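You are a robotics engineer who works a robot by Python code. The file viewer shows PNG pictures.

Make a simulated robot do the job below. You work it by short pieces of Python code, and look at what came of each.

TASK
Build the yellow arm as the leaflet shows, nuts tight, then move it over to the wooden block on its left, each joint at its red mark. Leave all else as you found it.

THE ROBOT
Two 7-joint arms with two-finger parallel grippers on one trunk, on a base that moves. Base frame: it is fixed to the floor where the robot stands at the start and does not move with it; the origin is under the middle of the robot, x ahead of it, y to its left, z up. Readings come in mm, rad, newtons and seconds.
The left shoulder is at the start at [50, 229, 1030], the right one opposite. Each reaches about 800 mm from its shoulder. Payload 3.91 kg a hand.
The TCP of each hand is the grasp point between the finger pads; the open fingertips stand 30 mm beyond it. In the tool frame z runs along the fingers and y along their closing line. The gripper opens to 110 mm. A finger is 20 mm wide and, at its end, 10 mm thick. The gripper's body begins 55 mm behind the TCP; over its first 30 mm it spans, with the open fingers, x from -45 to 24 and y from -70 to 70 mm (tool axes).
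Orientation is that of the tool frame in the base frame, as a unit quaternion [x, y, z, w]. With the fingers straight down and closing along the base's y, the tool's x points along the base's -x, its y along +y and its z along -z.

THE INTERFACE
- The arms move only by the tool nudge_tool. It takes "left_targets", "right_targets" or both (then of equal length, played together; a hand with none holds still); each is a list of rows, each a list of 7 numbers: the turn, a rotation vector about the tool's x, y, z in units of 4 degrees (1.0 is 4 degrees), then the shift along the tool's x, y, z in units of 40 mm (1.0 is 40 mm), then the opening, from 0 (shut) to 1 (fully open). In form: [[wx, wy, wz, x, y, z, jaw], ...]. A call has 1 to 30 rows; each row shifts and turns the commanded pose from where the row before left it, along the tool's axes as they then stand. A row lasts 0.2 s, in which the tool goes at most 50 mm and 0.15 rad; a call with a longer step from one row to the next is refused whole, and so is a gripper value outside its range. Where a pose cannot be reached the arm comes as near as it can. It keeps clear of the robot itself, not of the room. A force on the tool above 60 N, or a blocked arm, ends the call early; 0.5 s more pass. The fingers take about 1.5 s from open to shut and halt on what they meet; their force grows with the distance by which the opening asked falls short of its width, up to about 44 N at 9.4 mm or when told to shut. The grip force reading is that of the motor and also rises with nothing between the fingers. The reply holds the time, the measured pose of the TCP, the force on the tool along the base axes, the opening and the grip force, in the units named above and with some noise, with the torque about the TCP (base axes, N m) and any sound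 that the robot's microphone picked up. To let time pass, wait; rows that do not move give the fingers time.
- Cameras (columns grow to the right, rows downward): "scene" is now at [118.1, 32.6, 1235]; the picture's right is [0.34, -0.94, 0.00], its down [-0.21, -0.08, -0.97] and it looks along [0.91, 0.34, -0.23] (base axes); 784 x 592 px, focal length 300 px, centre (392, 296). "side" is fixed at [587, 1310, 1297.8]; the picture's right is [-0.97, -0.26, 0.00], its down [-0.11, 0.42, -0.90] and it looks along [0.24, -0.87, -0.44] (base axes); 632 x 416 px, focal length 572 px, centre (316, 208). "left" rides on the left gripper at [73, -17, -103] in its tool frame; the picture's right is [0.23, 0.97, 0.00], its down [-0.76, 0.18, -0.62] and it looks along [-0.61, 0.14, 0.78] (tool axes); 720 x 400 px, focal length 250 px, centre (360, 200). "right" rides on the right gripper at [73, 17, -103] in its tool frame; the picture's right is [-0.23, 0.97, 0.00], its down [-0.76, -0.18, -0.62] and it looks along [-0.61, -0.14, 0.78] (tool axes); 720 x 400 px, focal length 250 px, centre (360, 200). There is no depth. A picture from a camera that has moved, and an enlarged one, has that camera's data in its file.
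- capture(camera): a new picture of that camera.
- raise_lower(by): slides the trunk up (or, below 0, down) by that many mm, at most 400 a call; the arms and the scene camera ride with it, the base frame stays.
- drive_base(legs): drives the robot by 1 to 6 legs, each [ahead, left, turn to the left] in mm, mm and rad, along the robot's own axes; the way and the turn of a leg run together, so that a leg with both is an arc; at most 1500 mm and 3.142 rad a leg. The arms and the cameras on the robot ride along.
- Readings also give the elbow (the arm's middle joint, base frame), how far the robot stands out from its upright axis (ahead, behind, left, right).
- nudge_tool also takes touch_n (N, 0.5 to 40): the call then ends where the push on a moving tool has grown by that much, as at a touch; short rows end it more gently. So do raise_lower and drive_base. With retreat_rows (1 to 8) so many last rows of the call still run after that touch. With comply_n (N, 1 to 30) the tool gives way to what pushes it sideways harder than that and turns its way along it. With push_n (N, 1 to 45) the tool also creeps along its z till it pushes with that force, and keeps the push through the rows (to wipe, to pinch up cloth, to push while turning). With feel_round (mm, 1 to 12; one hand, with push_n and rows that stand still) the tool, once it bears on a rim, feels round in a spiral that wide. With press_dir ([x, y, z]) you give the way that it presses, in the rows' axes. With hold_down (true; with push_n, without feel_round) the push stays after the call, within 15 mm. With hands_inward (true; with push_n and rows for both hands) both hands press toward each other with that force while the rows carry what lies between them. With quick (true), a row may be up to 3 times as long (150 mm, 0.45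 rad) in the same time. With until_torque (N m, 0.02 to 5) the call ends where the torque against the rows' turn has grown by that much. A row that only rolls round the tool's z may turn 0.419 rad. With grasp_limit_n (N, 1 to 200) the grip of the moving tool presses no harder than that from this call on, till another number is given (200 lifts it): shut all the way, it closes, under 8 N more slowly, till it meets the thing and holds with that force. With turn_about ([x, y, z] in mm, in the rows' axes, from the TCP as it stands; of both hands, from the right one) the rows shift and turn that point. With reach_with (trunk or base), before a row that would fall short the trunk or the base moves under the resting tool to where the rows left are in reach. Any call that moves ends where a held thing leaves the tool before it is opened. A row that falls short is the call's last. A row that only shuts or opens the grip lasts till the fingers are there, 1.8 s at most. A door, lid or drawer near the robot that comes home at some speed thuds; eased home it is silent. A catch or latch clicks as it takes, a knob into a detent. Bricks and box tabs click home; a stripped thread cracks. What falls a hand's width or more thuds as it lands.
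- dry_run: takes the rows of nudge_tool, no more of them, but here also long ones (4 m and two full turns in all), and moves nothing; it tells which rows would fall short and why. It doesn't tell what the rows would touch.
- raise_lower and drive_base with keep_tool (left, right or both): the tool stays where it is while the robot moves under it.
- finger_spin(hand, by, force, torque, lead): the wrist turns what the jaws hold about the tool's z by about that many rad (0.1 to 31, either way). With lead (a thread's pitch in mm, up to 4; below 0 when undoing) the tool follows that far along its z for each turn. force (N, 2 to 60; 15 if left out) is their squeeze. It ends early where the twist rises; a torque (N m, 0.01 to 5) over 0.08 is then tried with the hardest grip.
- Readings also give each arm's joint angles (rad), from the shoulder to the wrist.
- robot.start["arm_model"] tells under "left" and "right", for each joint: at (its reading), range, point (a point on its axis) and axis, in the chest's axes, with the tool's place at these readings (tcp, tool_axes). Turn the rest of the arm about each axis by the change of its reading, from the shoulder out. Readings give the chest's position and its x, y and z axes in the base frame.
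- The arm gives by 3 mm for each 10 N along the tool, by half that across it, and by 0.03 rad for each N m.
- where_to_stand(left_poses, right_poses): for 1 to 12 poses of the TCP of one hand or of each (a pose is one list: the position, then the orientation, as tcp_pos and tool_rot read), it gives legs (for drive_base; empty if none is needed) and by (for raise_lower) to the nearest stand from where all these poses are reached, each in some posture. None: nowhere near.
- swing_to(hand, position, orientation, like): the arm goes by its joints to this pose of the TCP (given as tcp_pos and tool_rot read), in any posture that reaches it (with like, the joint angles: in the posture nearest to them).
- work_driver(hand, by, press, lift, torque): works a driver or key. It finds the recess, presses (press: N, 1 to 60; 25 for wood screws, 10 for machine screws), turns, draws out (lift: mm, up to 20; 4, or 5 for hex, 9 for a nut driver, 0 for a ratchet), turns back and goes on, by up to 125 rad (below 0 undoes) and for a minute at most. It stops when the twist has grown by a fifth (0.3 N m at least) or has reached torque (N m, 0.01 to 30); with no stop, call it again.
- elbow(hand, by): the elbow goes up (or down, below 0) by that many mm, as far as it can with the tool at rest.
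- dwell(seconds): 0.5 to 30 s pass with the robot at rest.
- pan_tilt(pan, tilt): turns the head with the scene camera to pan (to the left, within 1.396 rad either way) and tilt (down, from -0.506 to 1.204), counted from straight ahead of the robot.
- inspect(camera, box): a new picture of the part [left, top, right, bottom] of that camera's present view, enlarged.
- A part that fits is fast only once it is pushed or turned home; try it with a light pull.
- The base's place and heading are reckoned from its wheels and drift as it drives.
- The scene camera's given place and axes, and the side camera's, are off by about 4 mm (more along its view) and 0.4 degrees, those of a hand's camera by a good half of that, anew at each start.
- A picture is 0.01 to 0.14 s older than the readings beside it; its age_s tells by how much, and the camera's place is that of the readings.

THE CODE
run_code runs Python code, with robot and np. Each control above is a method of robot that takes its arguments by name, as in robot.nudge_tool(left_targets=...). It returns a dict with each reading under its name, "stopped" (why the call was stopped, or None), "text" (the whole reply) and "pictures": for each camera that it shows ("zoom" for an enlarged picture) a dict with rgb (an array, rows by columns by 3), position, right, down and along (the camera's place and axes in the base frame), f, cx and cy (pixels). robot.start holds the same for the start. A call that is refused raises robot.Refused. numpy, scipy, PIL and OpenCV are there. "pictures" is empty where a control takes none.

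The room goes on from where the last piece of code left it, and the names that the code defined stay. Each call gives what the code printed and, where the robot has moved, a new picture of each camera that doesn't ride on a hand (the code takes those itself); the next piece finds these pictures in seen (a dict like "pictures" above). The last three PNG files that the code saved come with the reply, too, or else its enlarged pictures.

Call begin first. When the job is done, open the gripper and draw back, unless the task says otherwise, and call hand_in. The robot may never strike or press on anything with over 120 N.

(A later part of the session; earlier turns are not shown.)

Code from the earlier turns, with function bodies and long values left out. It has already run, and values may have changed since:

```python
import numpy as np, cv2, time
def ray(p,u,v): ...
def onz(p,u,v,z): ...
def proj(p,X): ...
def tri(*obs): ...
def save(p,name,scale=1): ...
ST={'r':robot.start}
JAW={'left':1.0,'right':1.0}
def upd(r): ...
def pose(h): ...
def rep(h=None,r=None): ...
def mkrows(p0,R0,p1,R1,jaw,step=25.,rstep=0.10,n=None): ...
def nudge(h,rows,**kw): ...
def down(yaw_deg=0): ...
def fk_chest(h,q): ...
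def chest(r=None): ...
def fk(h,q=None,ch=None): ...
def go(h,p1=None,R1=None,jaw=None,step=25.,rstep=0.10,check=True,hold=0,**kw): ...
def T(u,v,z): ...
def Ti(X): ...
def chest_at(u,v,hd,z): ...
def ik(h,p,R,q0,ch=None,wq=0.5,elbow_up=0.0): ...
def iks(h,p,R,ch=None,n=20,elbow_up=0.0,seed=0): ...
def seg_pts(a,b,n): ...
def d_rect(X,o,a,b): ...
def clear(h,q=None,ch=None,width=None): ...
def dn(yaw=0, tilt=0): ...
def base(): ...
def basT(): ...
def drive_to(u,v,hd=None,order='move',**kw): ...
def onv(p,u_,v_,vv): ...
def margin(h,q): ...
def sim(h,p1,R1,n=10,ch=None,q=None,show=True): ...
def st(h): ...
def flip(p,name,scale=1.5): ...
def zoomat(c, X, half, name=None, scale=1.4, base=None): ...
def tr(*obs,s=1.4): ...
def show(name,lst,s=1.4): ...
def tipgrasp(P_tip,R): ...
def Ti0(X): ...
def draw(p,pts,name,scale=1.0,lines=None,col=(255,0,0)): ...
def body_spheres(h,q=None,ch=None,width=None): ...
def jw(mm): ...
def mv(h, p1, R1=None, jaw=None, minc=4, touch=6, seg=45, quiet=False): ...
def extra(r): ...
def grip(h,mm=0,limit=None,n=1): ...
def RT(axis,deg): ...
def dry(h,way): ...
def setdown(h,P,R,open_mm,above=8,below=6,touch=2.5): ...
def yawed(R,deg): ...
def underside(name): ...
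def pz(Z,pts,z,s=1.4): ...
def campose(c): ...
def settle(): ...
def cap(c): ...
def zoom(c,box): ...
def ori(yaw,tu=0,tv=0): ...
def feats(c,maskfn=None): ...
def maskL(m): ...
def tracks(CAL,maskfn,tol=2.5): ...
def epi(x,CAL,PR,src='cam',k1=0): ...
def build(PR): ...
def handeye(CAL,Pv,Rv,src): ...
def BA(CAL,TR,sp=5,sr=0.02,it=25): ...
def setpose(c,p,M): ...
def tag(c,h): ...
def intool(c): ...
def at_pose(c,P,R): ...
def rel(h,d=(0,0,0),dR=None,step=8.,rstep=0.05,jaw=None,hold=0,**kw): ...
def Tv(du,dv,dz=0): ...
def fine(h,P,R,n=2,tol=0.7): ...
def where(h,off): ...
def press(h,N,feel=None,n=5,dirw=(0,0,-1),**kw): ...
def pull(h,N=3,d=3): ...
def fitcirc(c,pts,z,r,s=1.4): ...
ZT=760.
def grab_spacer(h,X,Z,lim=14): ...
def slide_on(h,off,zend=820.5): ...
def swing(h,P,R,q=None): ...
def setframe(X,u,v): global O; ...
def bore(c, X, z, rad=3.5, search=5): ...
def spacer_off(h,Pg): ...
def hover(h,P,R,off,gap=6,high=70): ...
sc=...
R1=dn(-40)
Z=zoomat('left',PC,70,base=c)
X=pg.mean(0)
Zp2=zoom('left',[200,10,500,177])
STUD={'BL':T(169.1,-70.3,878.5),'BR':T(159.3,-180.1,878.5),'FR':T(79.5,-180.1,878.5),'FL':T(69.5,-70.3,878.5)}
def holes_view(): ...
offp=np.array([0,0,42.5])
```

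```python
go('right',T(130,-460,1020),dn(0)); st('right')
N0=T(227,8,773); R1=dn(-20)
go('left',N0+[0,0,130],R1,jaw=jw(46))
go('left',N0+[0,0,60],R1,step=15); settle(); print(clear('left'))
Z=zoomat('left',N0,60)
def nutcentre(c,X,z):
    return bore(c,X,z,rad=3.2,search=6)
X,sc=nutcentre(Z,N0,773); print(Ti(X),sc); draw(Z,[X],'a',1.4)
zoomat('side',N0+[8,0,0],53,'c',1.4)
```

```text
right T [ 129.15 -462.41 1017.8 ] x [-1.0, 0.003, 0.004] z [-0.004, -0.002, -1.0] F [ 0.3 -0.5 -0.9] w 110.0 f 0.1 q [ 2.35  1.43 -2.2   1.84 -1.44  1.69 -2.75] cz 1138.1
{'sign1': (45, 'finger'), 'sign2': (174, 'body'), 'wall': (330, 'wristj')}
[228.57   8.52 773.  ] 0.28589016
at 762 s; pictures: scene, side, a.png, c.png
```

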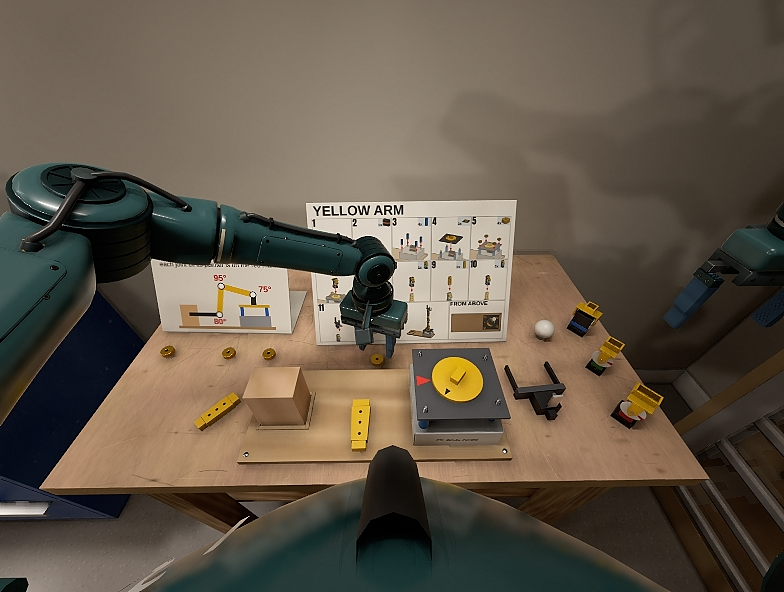

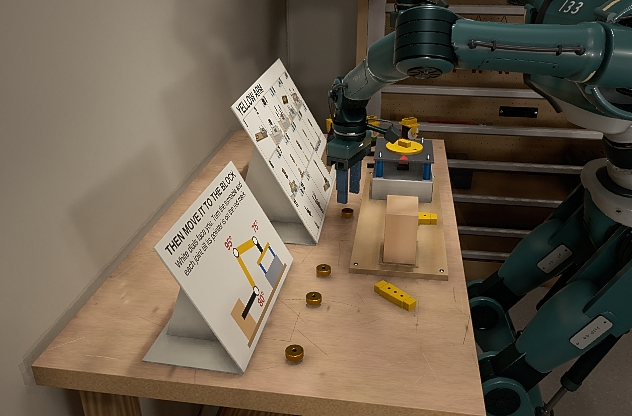

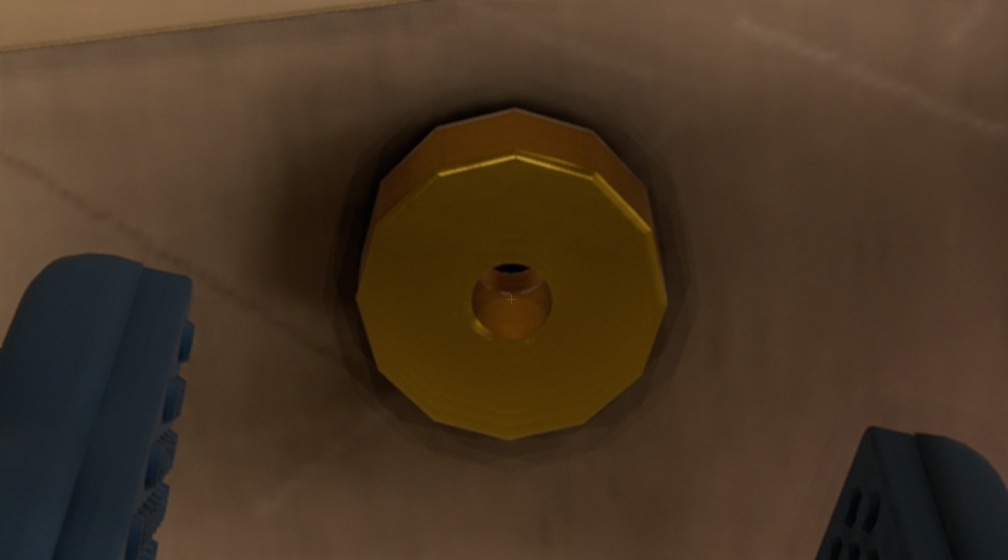

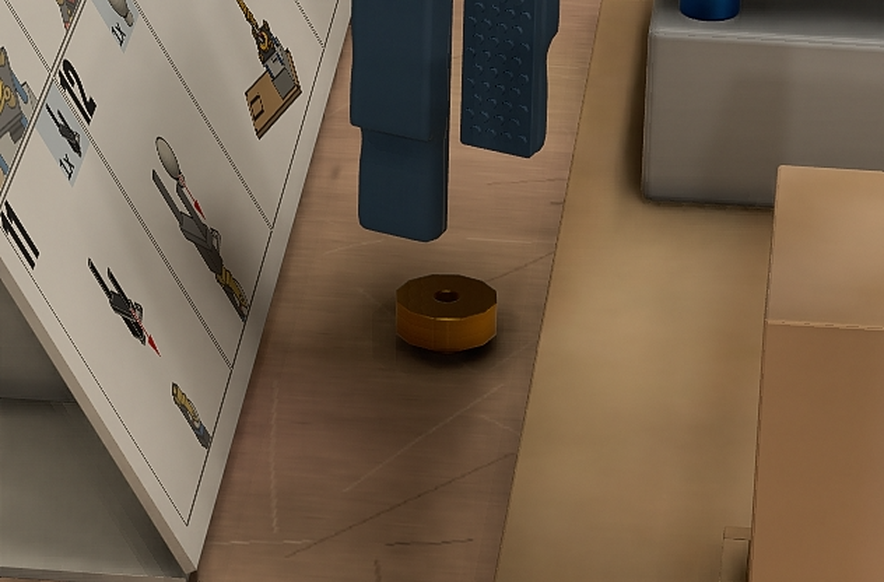

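```python
def grab_nut(h,X,Z,zt=796):
    rel(h,np.r_[(X-Z['tcp'])[:2],0],hold=1)
    r=rel(h,[0,0,zt-Z['tcp'][2]],step=8,touch_n=4)
    if r['stopped']: raise RuntimeError('touch')
    grip(h,0,20)
    c=cap(h); Pg=c['tcp']; print(Ti(Pg))
    rel(h,[0,0,25],step=8); rel(h,[0,0,145],step=25)
    c=intool(zoom(h,[300,115,420,182])); top,sc=bore(c,[0,0,0],Pg[2]-773,rad=3.2,search=4); print('top',top,sc); draw(c,[top],'a',1.4)
    return np.array([top[0]-0.5,0,Pg[2]-ZT]),cap(h)['R']
off,Rg=grab_nut('left',X,Z)
Rp=dn(-90)
hover('left',STUD['BR'],Rp,off,gap=5,high=55)
zoomat('scene',STUD['BR'],65,'b',1.2); zoomat('side',STUD['BR']+[10,0,0],53,'c',1.4)
```

```text
grip 24.5 21.4 F [-0.6, 0.2, 0.1] None
[226.68   8.53 795.61]
top [-1.2  -0.5  22.61] 0.31719813
left T [ 159.57 -177.72  920.3 ] x [-0.004, 1.0, 0.003] z [0.003, 0.003, -1.0] F [1.2 1.6 0. ] w 24.5 f 20.7 q [ 1.72 -0.27 -1.86  1.17  1.84 -1.33 -0.18] cz 1136.0
at 775 s; pictures: scene, side, a.png, b.png, c.png
```

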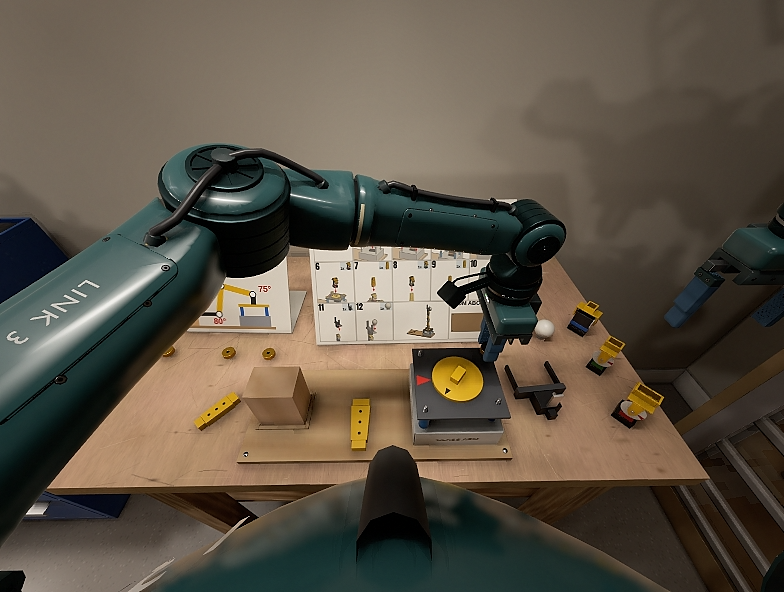

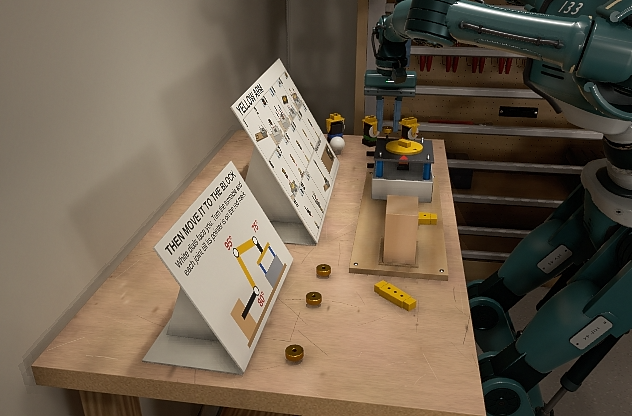

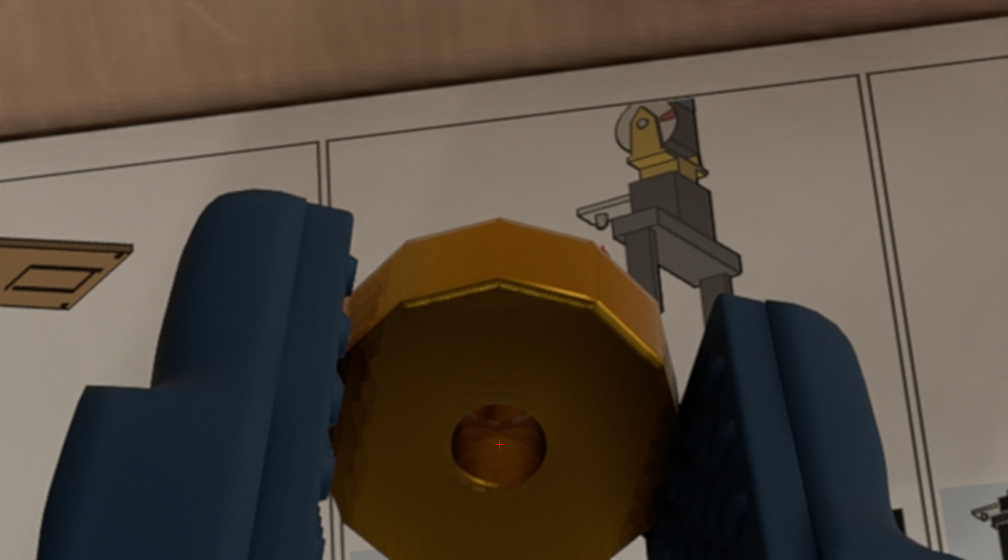

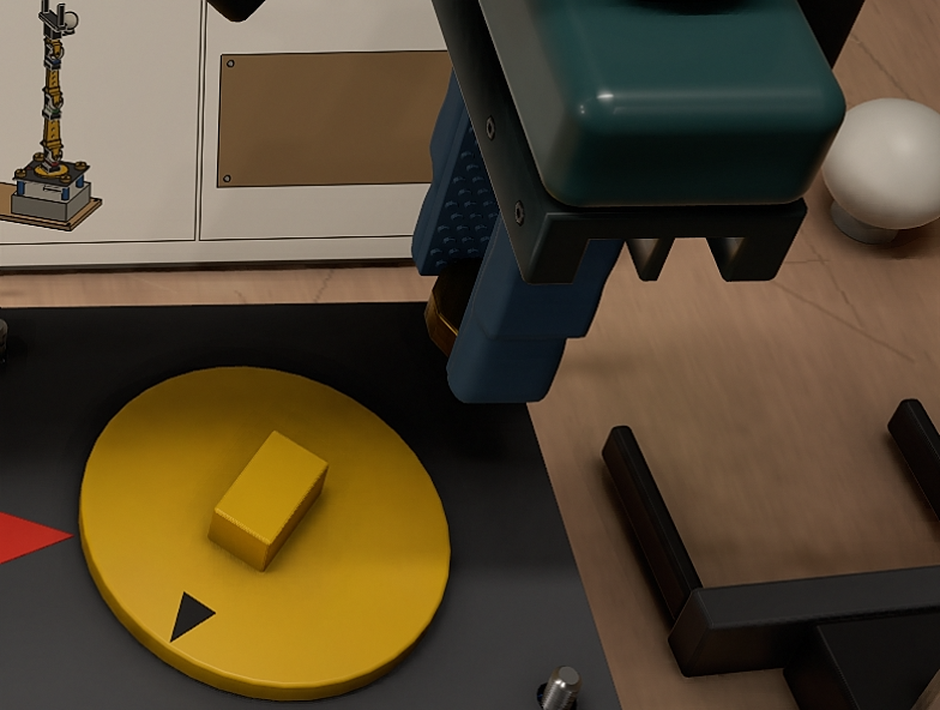

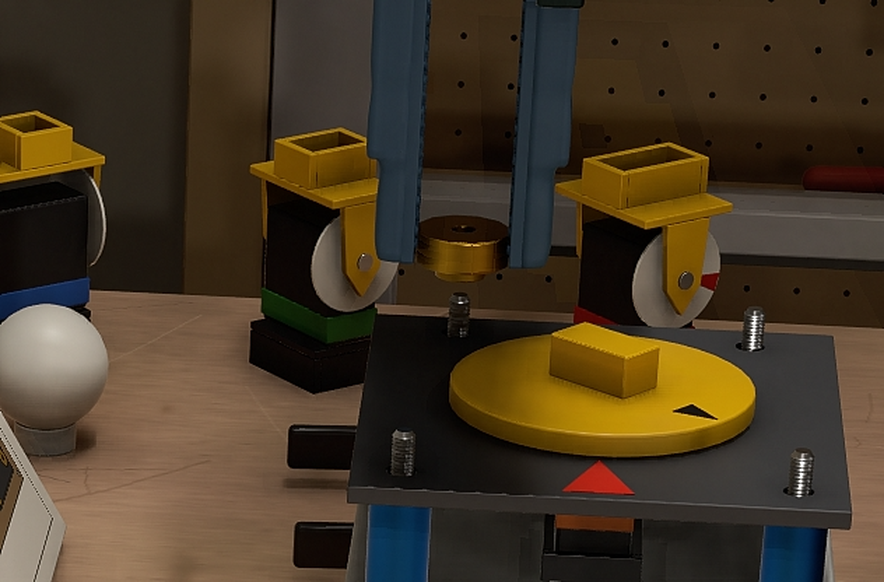

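```python
off=np.array([-1.4,0,35.6])
Rp=dn(20)
go('left',STUD['BR']+[0,0,6]-Rp.apply(off),Rp); fine('left',STUD['BR']+[0,0,4]-Rp.apply(off),Rp); st('left')
zoomat('scene',STUD['BR'],65,'a',1.2)
r=rel('left',[0,0,-12],step=1,touch_n=3); where('left',off)
zoomat('scene',STUD['BR'],65,'b',1.2); zoomat('side',STUD['BR']+[10,0,0],53,'c',1.4)
```

```text
left T [ 158.06 -181.06  919.2 ] x [-0.941, -0.338, 0.004] z [-0.004, -0.002, -1.0] F [ 0.4 -0.2 -1. ] w 24.5 f 20.8 q [ 1.83 -0.32 -1.99  1.16  2.02 -1.23  1.7 ] cz 1135.7
at [ 158.83 -179.89  871.64] F [-0.1  0.9  1.5] T [-0.06  0.02 -0.03] w 23.5
at 784 s; pictures: scene, side, a.png, b.png, c.png
```

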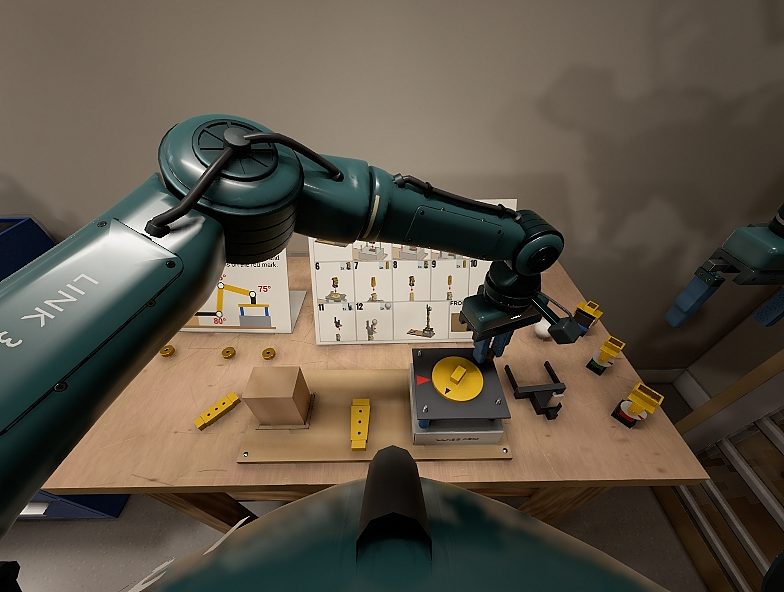

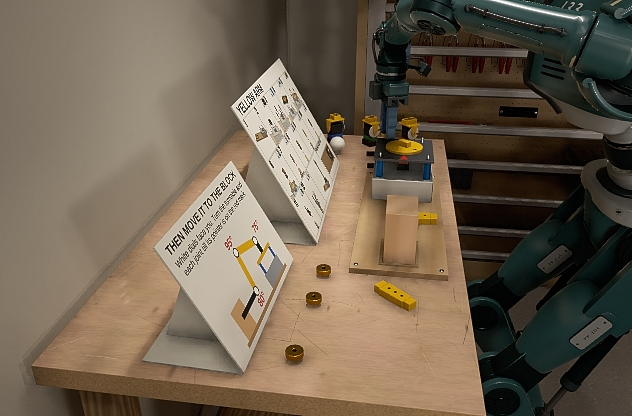

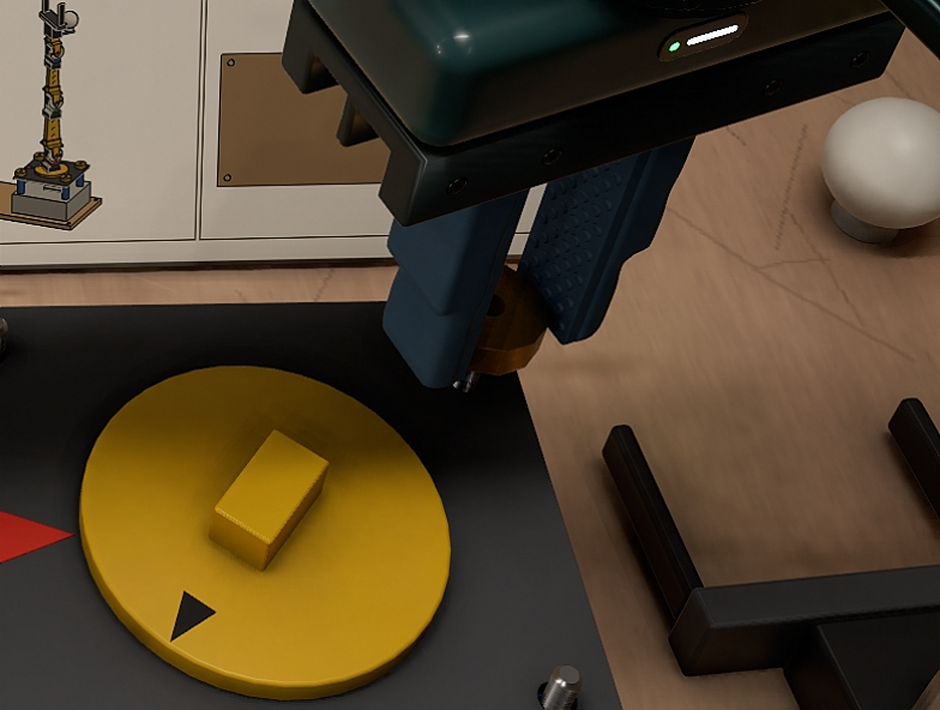

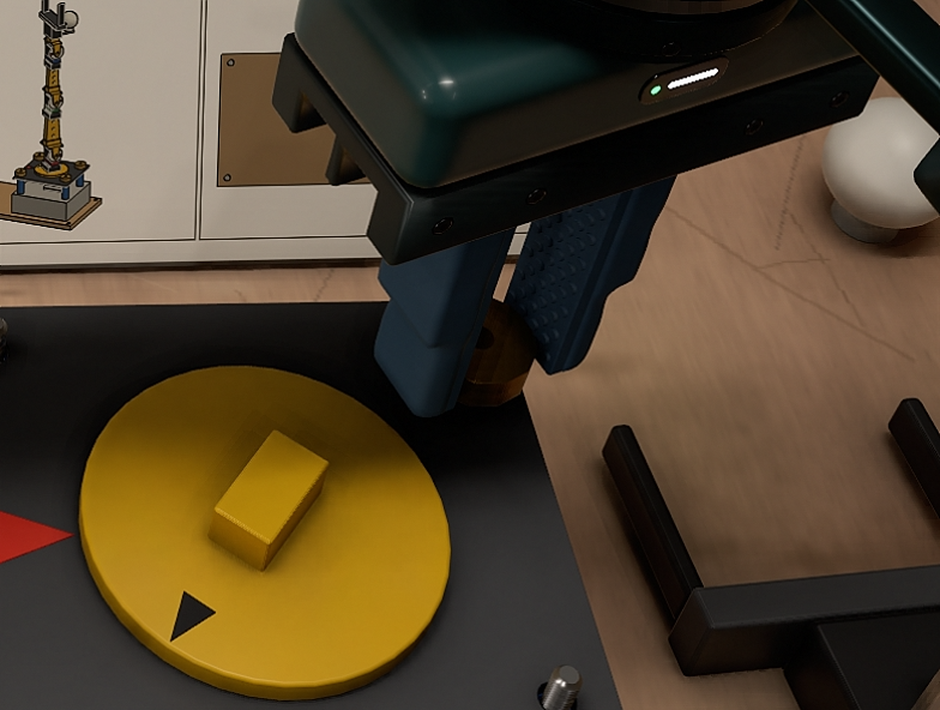

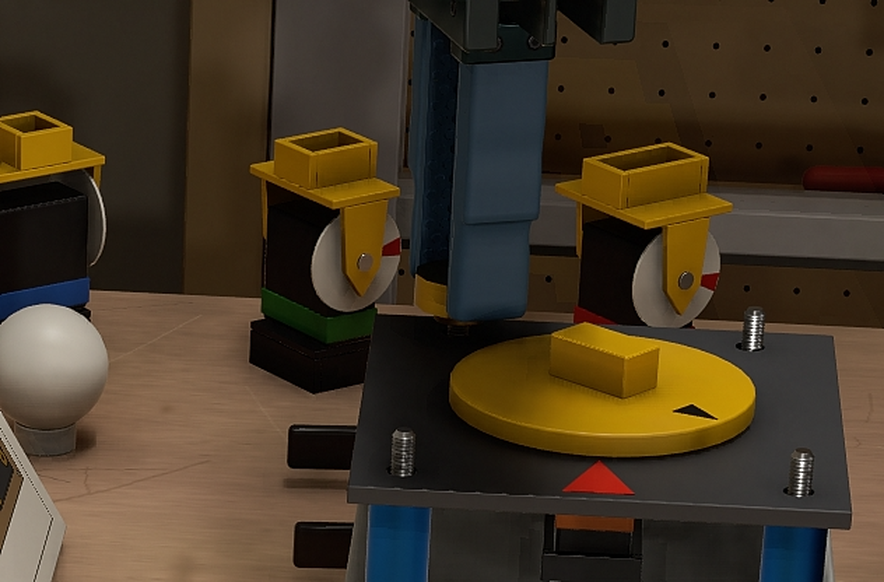

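```python
r=rel('left',[0,0,-3],step=0.5,touch_n=3); where('left',off)
def spin(h,by,**kw):
    r=upd(robot.finger_spin(hand=h,by=by,**kw)); extra(r)
    JAW[h]=jw(r[h+'_grip_width']); st(h); return r
r=spin('left',6.3,force=15,lead=1.0,torque=0.3); print(r['text']); where('left',off)
zoomat('scene',STUD['BR'],65,'b',1.2); zoomat('side',STUD['BR']+[10,0,0],53,'c',1.4)
zoomat('left',STUD['BR'],60,'a')
```

```text
>> stopped in row 3 (left hand): the force on the tool changed by as much as was asked; the commanded pose now lies on the row's line, as far along as the tool got
at [ 158.87 -179.91  871.64] F [ 1.2 -1.1  0.6] T [-0.1  -0.03  0.  ] w 23.3
  >> fingers rolled: 6.301
  >> strokes: 3
left T [ 159.58 -181.04  906.5 ] x [0.946, 0.325, 0.002] z [-0.001, 0.008, -1.0] F [ 0.   0.4 -1. ] w 36.4 f 0.1 q [ 1.38 -0.26 -1.47  1.15  1.34 -1.64 -1.42] cz 1136.0
t: 803.0
left_tcp_pos: [751.8, 65.4, 906.5]
left_tool_rot: [0.975, 0.222, 0.0, -0.004]
left_contact_force: [0.0, 0.4, -1.0]
left_mean force: [0.22, 0.37, 0.06]
left_wrist_torque: [0.01, -0.02, -0.01]
left_grip_width: 36.4
left_finger_force: 0.1
left_joint angles: [1.381, -0.258, -1.47, 1.147, 1.342, -1.637, -1.421]
left_elbow: [644.3, 346.5, 1079.7]
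right_tcp_pos: [754.5, -217.5, 1018.0]
right_tool_rot: [-0.057, 0.998, -0.002, -0.002]
right_contact_force: [0.5, 0.6, -0.2]
right_mean force: [-0.05, -0.05, -0.07]
right_wrist_torque: [-0.01, 0.0, -0.01]
right_grip_width: 110.0
right_finger_force: 0.1
right_joint angles: [2.354, 1.429, -2.201, 1.845, -1.435, 1.691, -2.751]
right_elbow: [484.8, -342.6, 1171.5]
trunk travel left (down, up): [-356.0, 147.0]
robot x, y, heading: [322.3, 173.7, 0.118]
stands out: [504.0, 295.0, 295.0, 594.0]
chest position: [323.2, 174.4, 1136.0]
chest axes: [[0.9932, 0.116, 0.0], [-0.116, 0.9932, 0.0], [0.0, 0.0, 1.0]]
head pan, tilt: [-0.002, 0.752]
fingers rolled: 6.301
strokes: 3
at [ 156.86 -181.67  870.47] F [ 0.   0.4 -1. ] T [ 0.01 -0.02 -0.01] w 36.4
at 803 s; pictures: scene, side, b.png, c.png, a.png
```

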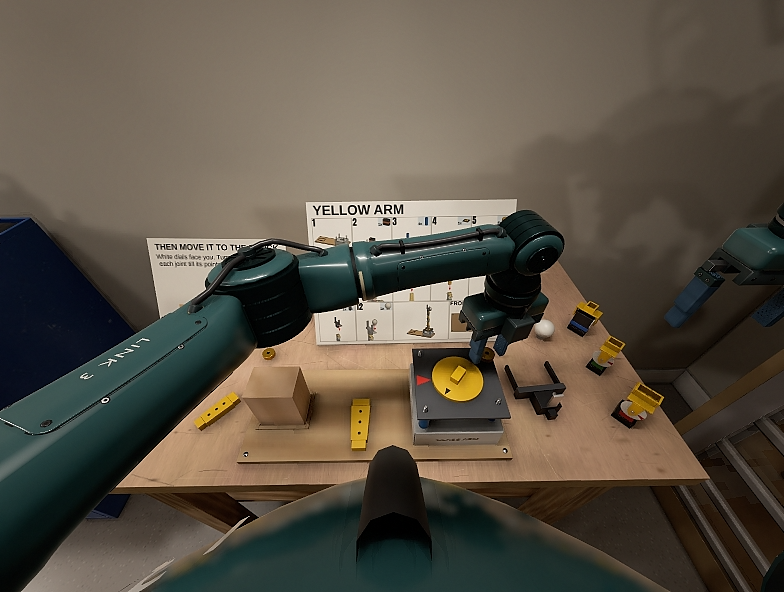

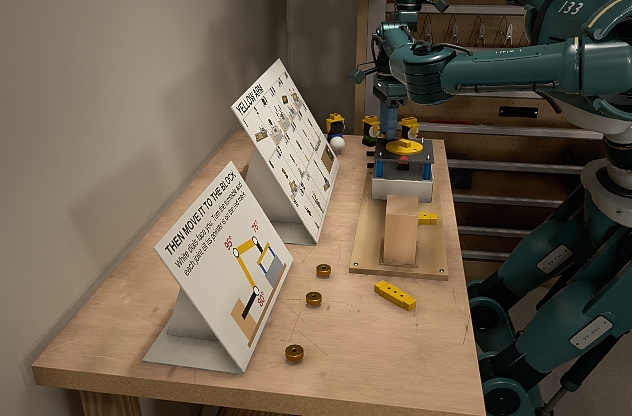

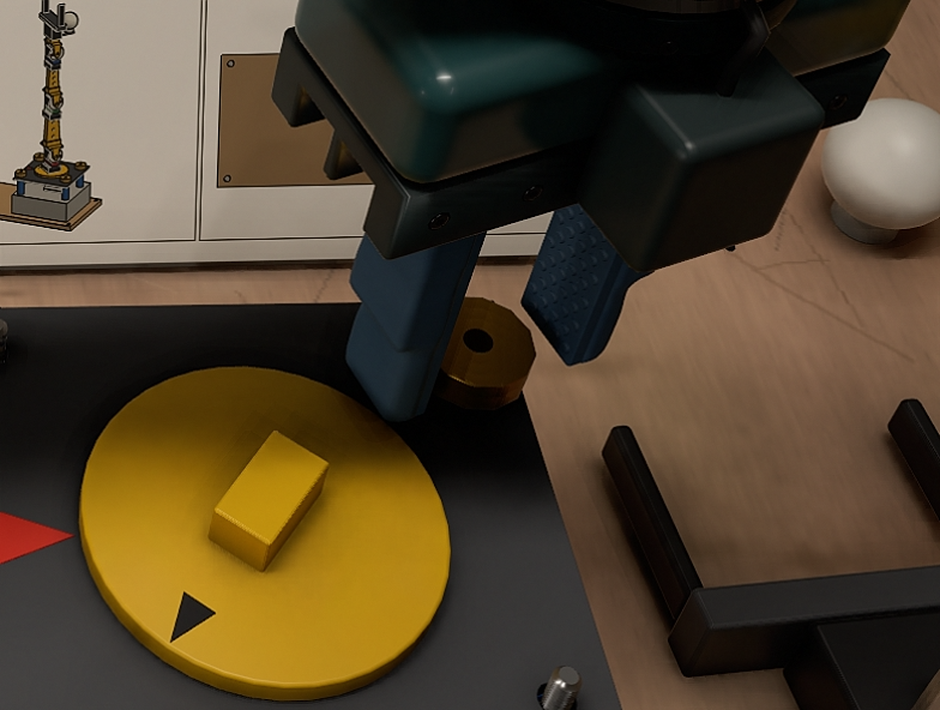

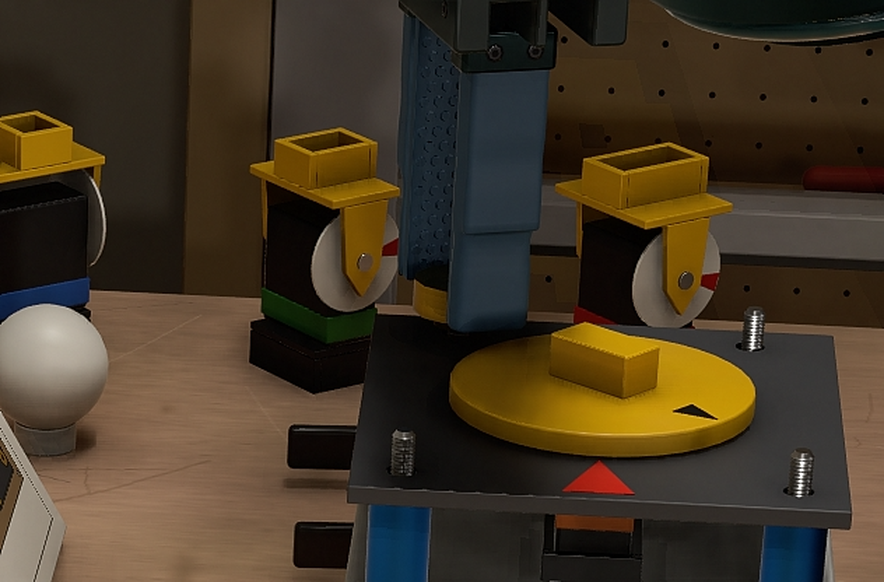

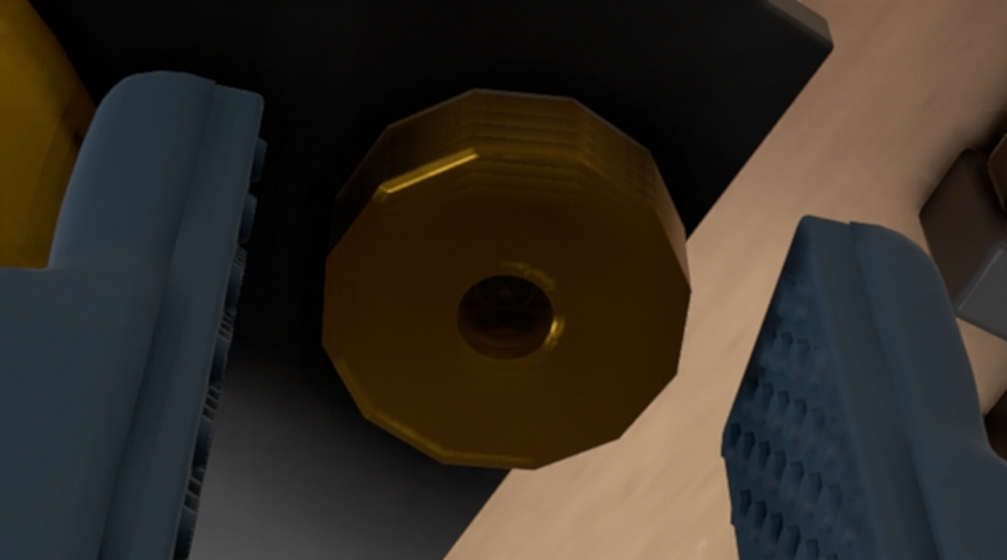

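```python
print('disc dia',np.linalg.norm(np.diff(pz(intool(Zp2),[(315,468),(761,462)],30.8),axis=0)))
def centre_on_nut(h,S,ztop):
    c=cap(h); Z=zoomat(h,np.r_[S[:2],ztop],60,base=c); X,sc=bore(Z,S,ztop,rad=3.2,search=4); draw(Z,[X],'a',1.4)
    d=X-Z['tcp']; print('nut rel',Ti(X),d[:2],sc); return d,Z
d,Z=centre_on_nut('left',STUD['BR'],883.6)
rel('left',[d[0]*0.7,d[1]*0.7,0.5],hold=1)
r=spin('left',28,force=15,lead=0.3,torque=0.3); where('left',[0,0,30])
zoomat('scene',STUD['BR'],65,'b',1.2); zoomat('side',STUD['BR']+[10,0,0],53,'c',1.4)
```

```text
disc dia 77.58455449631451
nut rel [ 159.29 -180.2   883.6 ] [0.92 1.39] 0.9231315
  >> fingers rolled: 16.93
  >> strokes: 6
left T [ 159.83 -180.57  905.2 ] x [0.726, -0.688, -0.009] z [-0.005, 0.009, -1.0] F [-0.3 -0.2 -0.9] w 37.6 f 0.0 q [ 1.31 -0.27 -1.37  1.14  1.23 -1.72 -2.53] cz 1134.0
at [ 159.31 -180.21  875.11] F [-0.3 -0.2 -0.9] T [-0.01 -0.05  0.  ] w 37.6
at 869 s; pictures: scene, side, a.png, b.png, c.png
```

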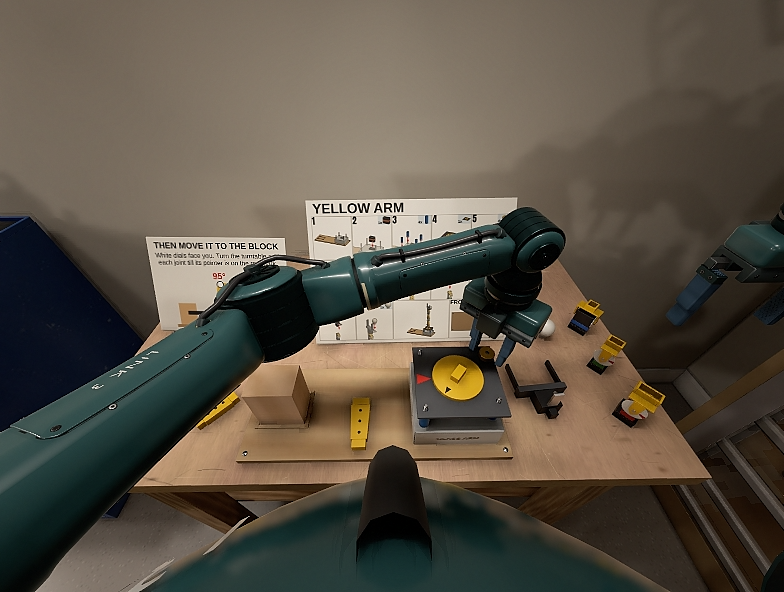

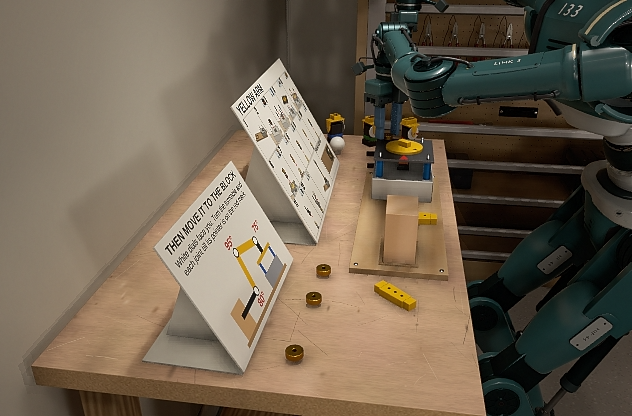

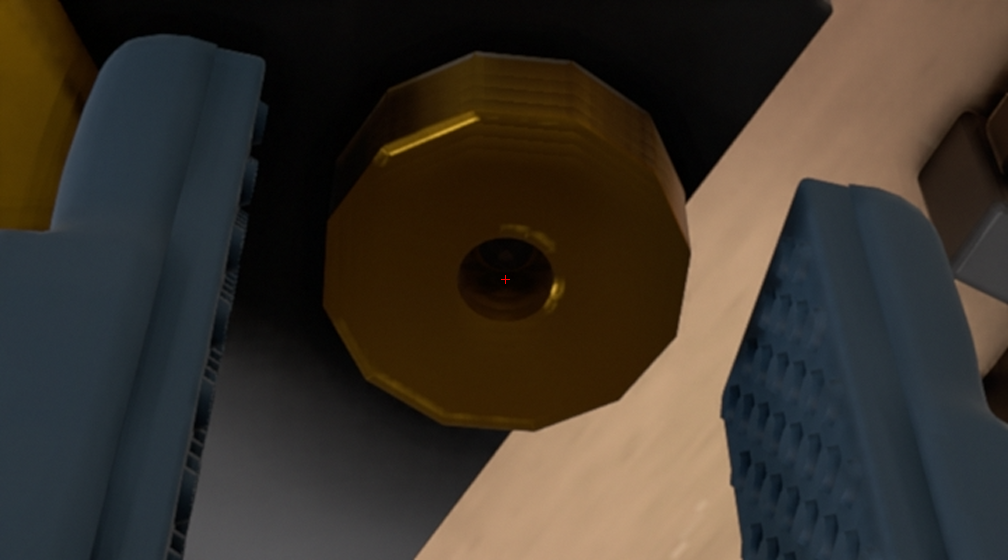

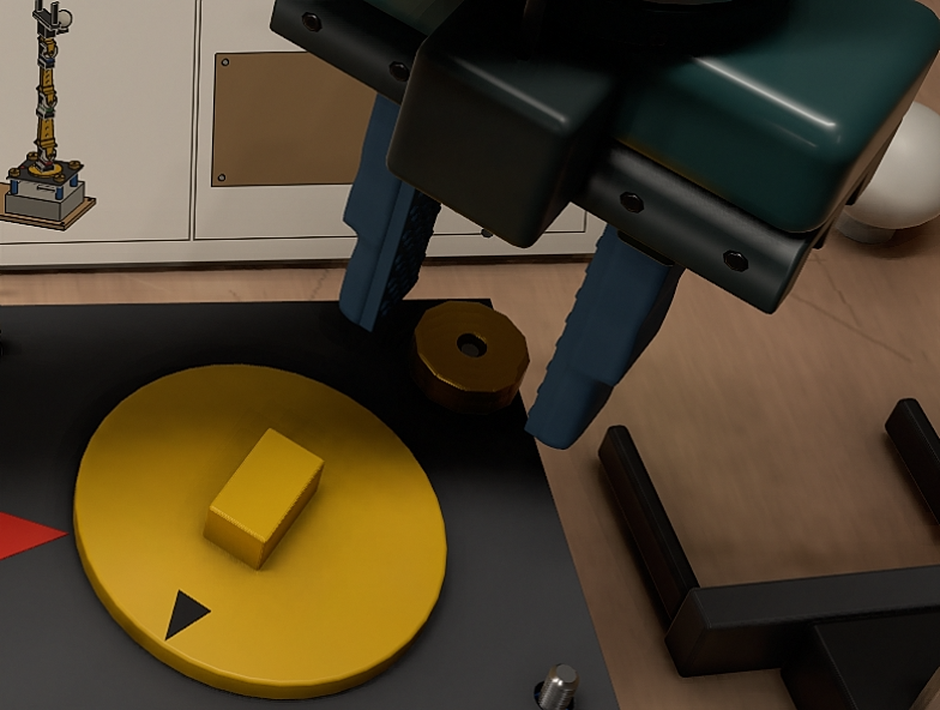

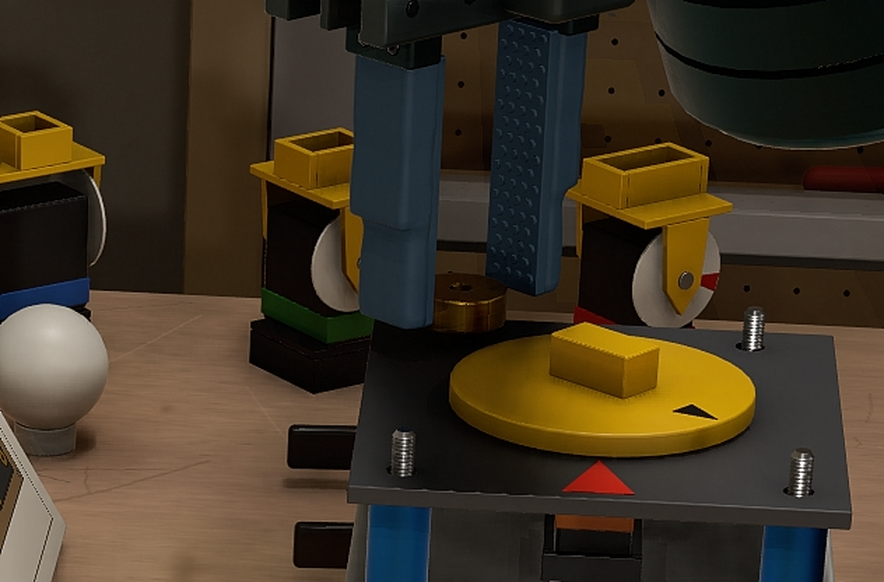

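```python
print(r['stopped'],[k for k in r.keys() if not k.startswith(('left','right'))])
r=spin('left',8,force=15,lead=0.3,torque=0.3); print(r['stopped']); print(r['text'][-300:]); where('left',[0,0,30])
zoomat('scene',STUD['BR'],65,'b',1.2); zoomat('side',STUD['BR']+[10,0,0],53,'c',1.4)
```

```text
None ['stopped', 'text', 't', 'trunk travel left (down, up)', 'robot x, y, heading', 'stands out', 'chest position', 'chest axes', 'head pan, tilt', 'fingers rolled', 'strokes', 'pictures']
  >> fingers rolled: 7.994
  >> strokes: 4
left T [ 160.56 -182.06  905.2 ] x [0.786, 0.618, 0.0] z [-0.007, 0.009, -1.0] F [-0.6 -0.2  0.1] w 37.6 f 0.0 q [ 1.19 -0.3  -1.21  1.14  1.03 -1.83 -1.16] cz 1134.4
None
avel left (down, up): [-353.0, 150.0]
robot x, y, heading: [322.3, 173.7, 0.118]
stands out: [484.0, 295.0, 295.0, 594.0]
chest position: [322.5, 174.7, 1134.4]
chest axes: [[0.9932, 0.116, 0.0], [-0.116, 0.9932, 0.0], [0.0, 0.0, 1.0]]
head pan, tilt: [-0.002, 0.752]
fingers rolled: 7.994
strokes: 4
at [ 158.96 -181.64  874.8 ] F [-0.6 -0.2  0.1] T [0.02 0.   0.  ] w 37.6
at 914 s; pictures: scene, side, b.png, c.png
```

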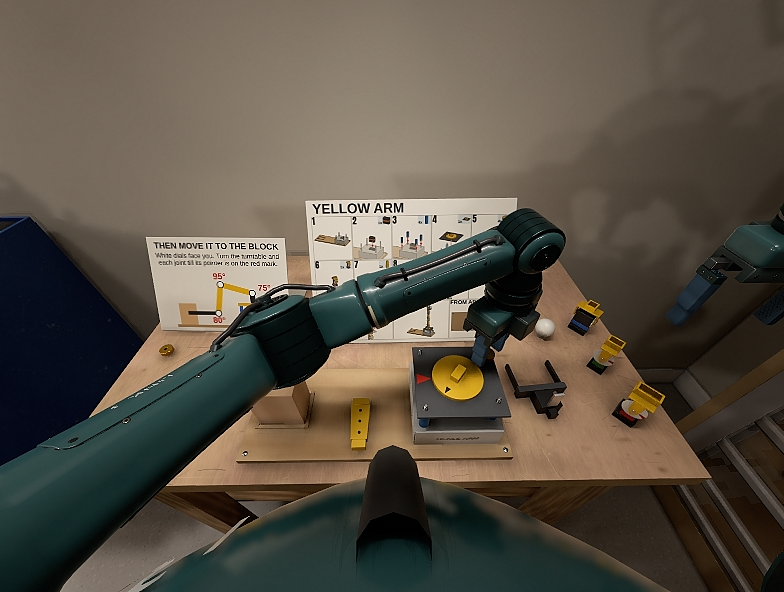

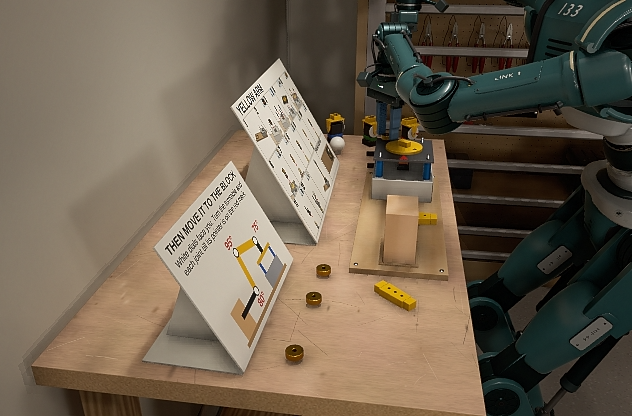

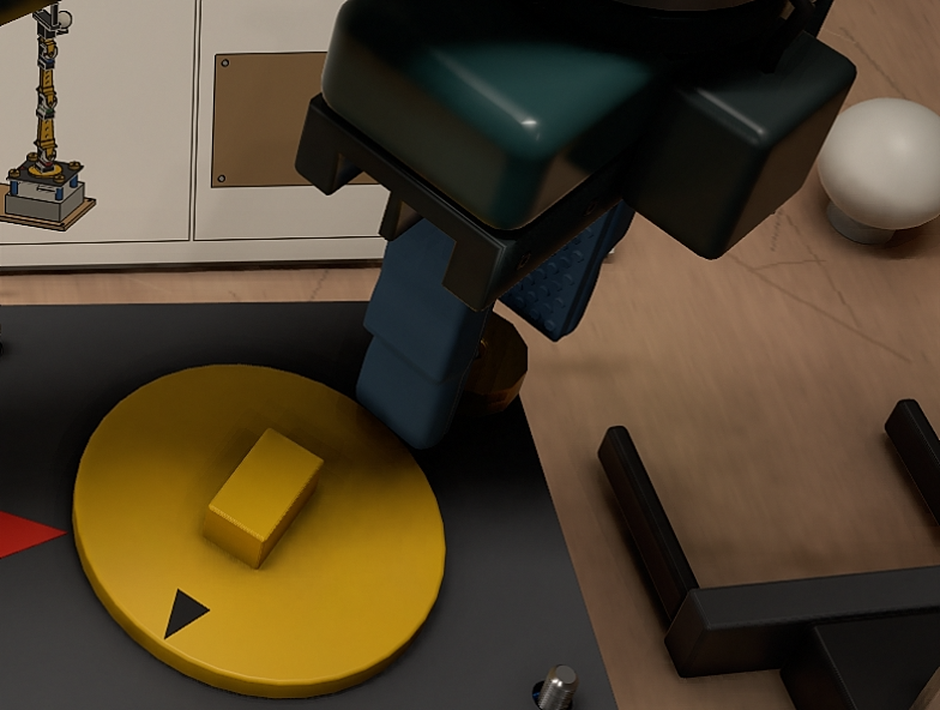

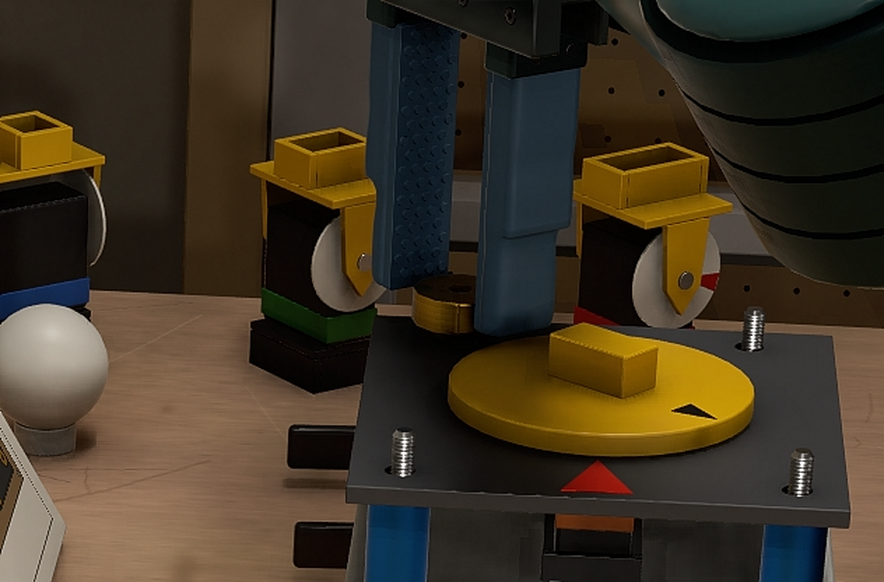

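```python
r=upd(robot.elbow(hand='left',by=170)); extra(r); st('left')
nudge('left',[[0,0,0,0,0,0,jw(31)]]*2)
d,Z=centre_on_nut('left',STUD['BR'],880.3)
rel('left',[d[0],d[1],0],hold=1)
r=rel('left',[0,0,902-Z['tcp'][2]],step=1,touch_n=3); where('left',[0,0,30])
grip('left',0,200)
def roll(h,deg,n=None,hold=2,**kw):
    n=n or max(1,int(np.ceil(abs(deg)/4)))
    return nudge(h,[[0,0,deg/n/4,0,0,0,JAW[h]]]*n+[[0,0,0,0,0,0,JAW[h]]]*hold,**kw)
ims=[]
for i in range(6):
    if i: r=roll('left',4)
    r=ST['r']; print(i,r['left_wrist_torque'],r['left_contact_force'],r['left_grip_width'],r['left_finger_force'],r['left_joint angles'][6])
    ims.append(cv2.resize((255*(zoom('left',[300,130,420,197])['rgb']/255.)**0.6).astype(np.uint8),(540,300)))
save(np.vstack([np.hstack(ims[0:2]),np.hstack(ims[2:4]),np.hstack(ims[4:6])]),'b')
```

```text
left T [ 159.96 -180.38  905.1 ] x [0.786, 0.618, 0.001] z [-0.004, 0.007, -1.0] F [-0.3  0.3 -0.7] w 37.6 f 0.1 q [ 1.82 -0.34 -2.04  1.15  2.05 -1.2  -1.14] cz 1134.0
nut rel [ 159.5  -179.22  880.3 ] [0.25 0.92] 1.1310105
at [ 159.62 -179.56  871.29] F [-0.2  0.   0.5] T [-0.02  0.05  0.01] w 31.0
grip 22.8 44.5 F [1.6, -1.1, 0.8] None
0 [-0.04, -0.08, 0.04] [1.6, -1.1, 0.8] 22.8 44.5 -1.127
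1 [-0.01, -0.02, 0.13] [3.3, -0.8, -1.1] 22.8 44.0 -1.183
2 [-0.01, -0.02, 0.13] [3.4, -3.6, -0.5] 22.8 43.5 -1.246
3 [-0.04, -0.15, 0.2] [2.7, -2.9, 1.0] 22.8 44.6 -1.319
4 [-0.22, -0.07, 0.18] [3.2, -2.3, 0.3] 22.8 44.4 -1.379
5 [-0.23, -0.04, 0.19] [3.3, -1.3, -0.5] 22.8 44.8 -1.452
at 924 s; pictures: scene, side, a.png, b.png
```

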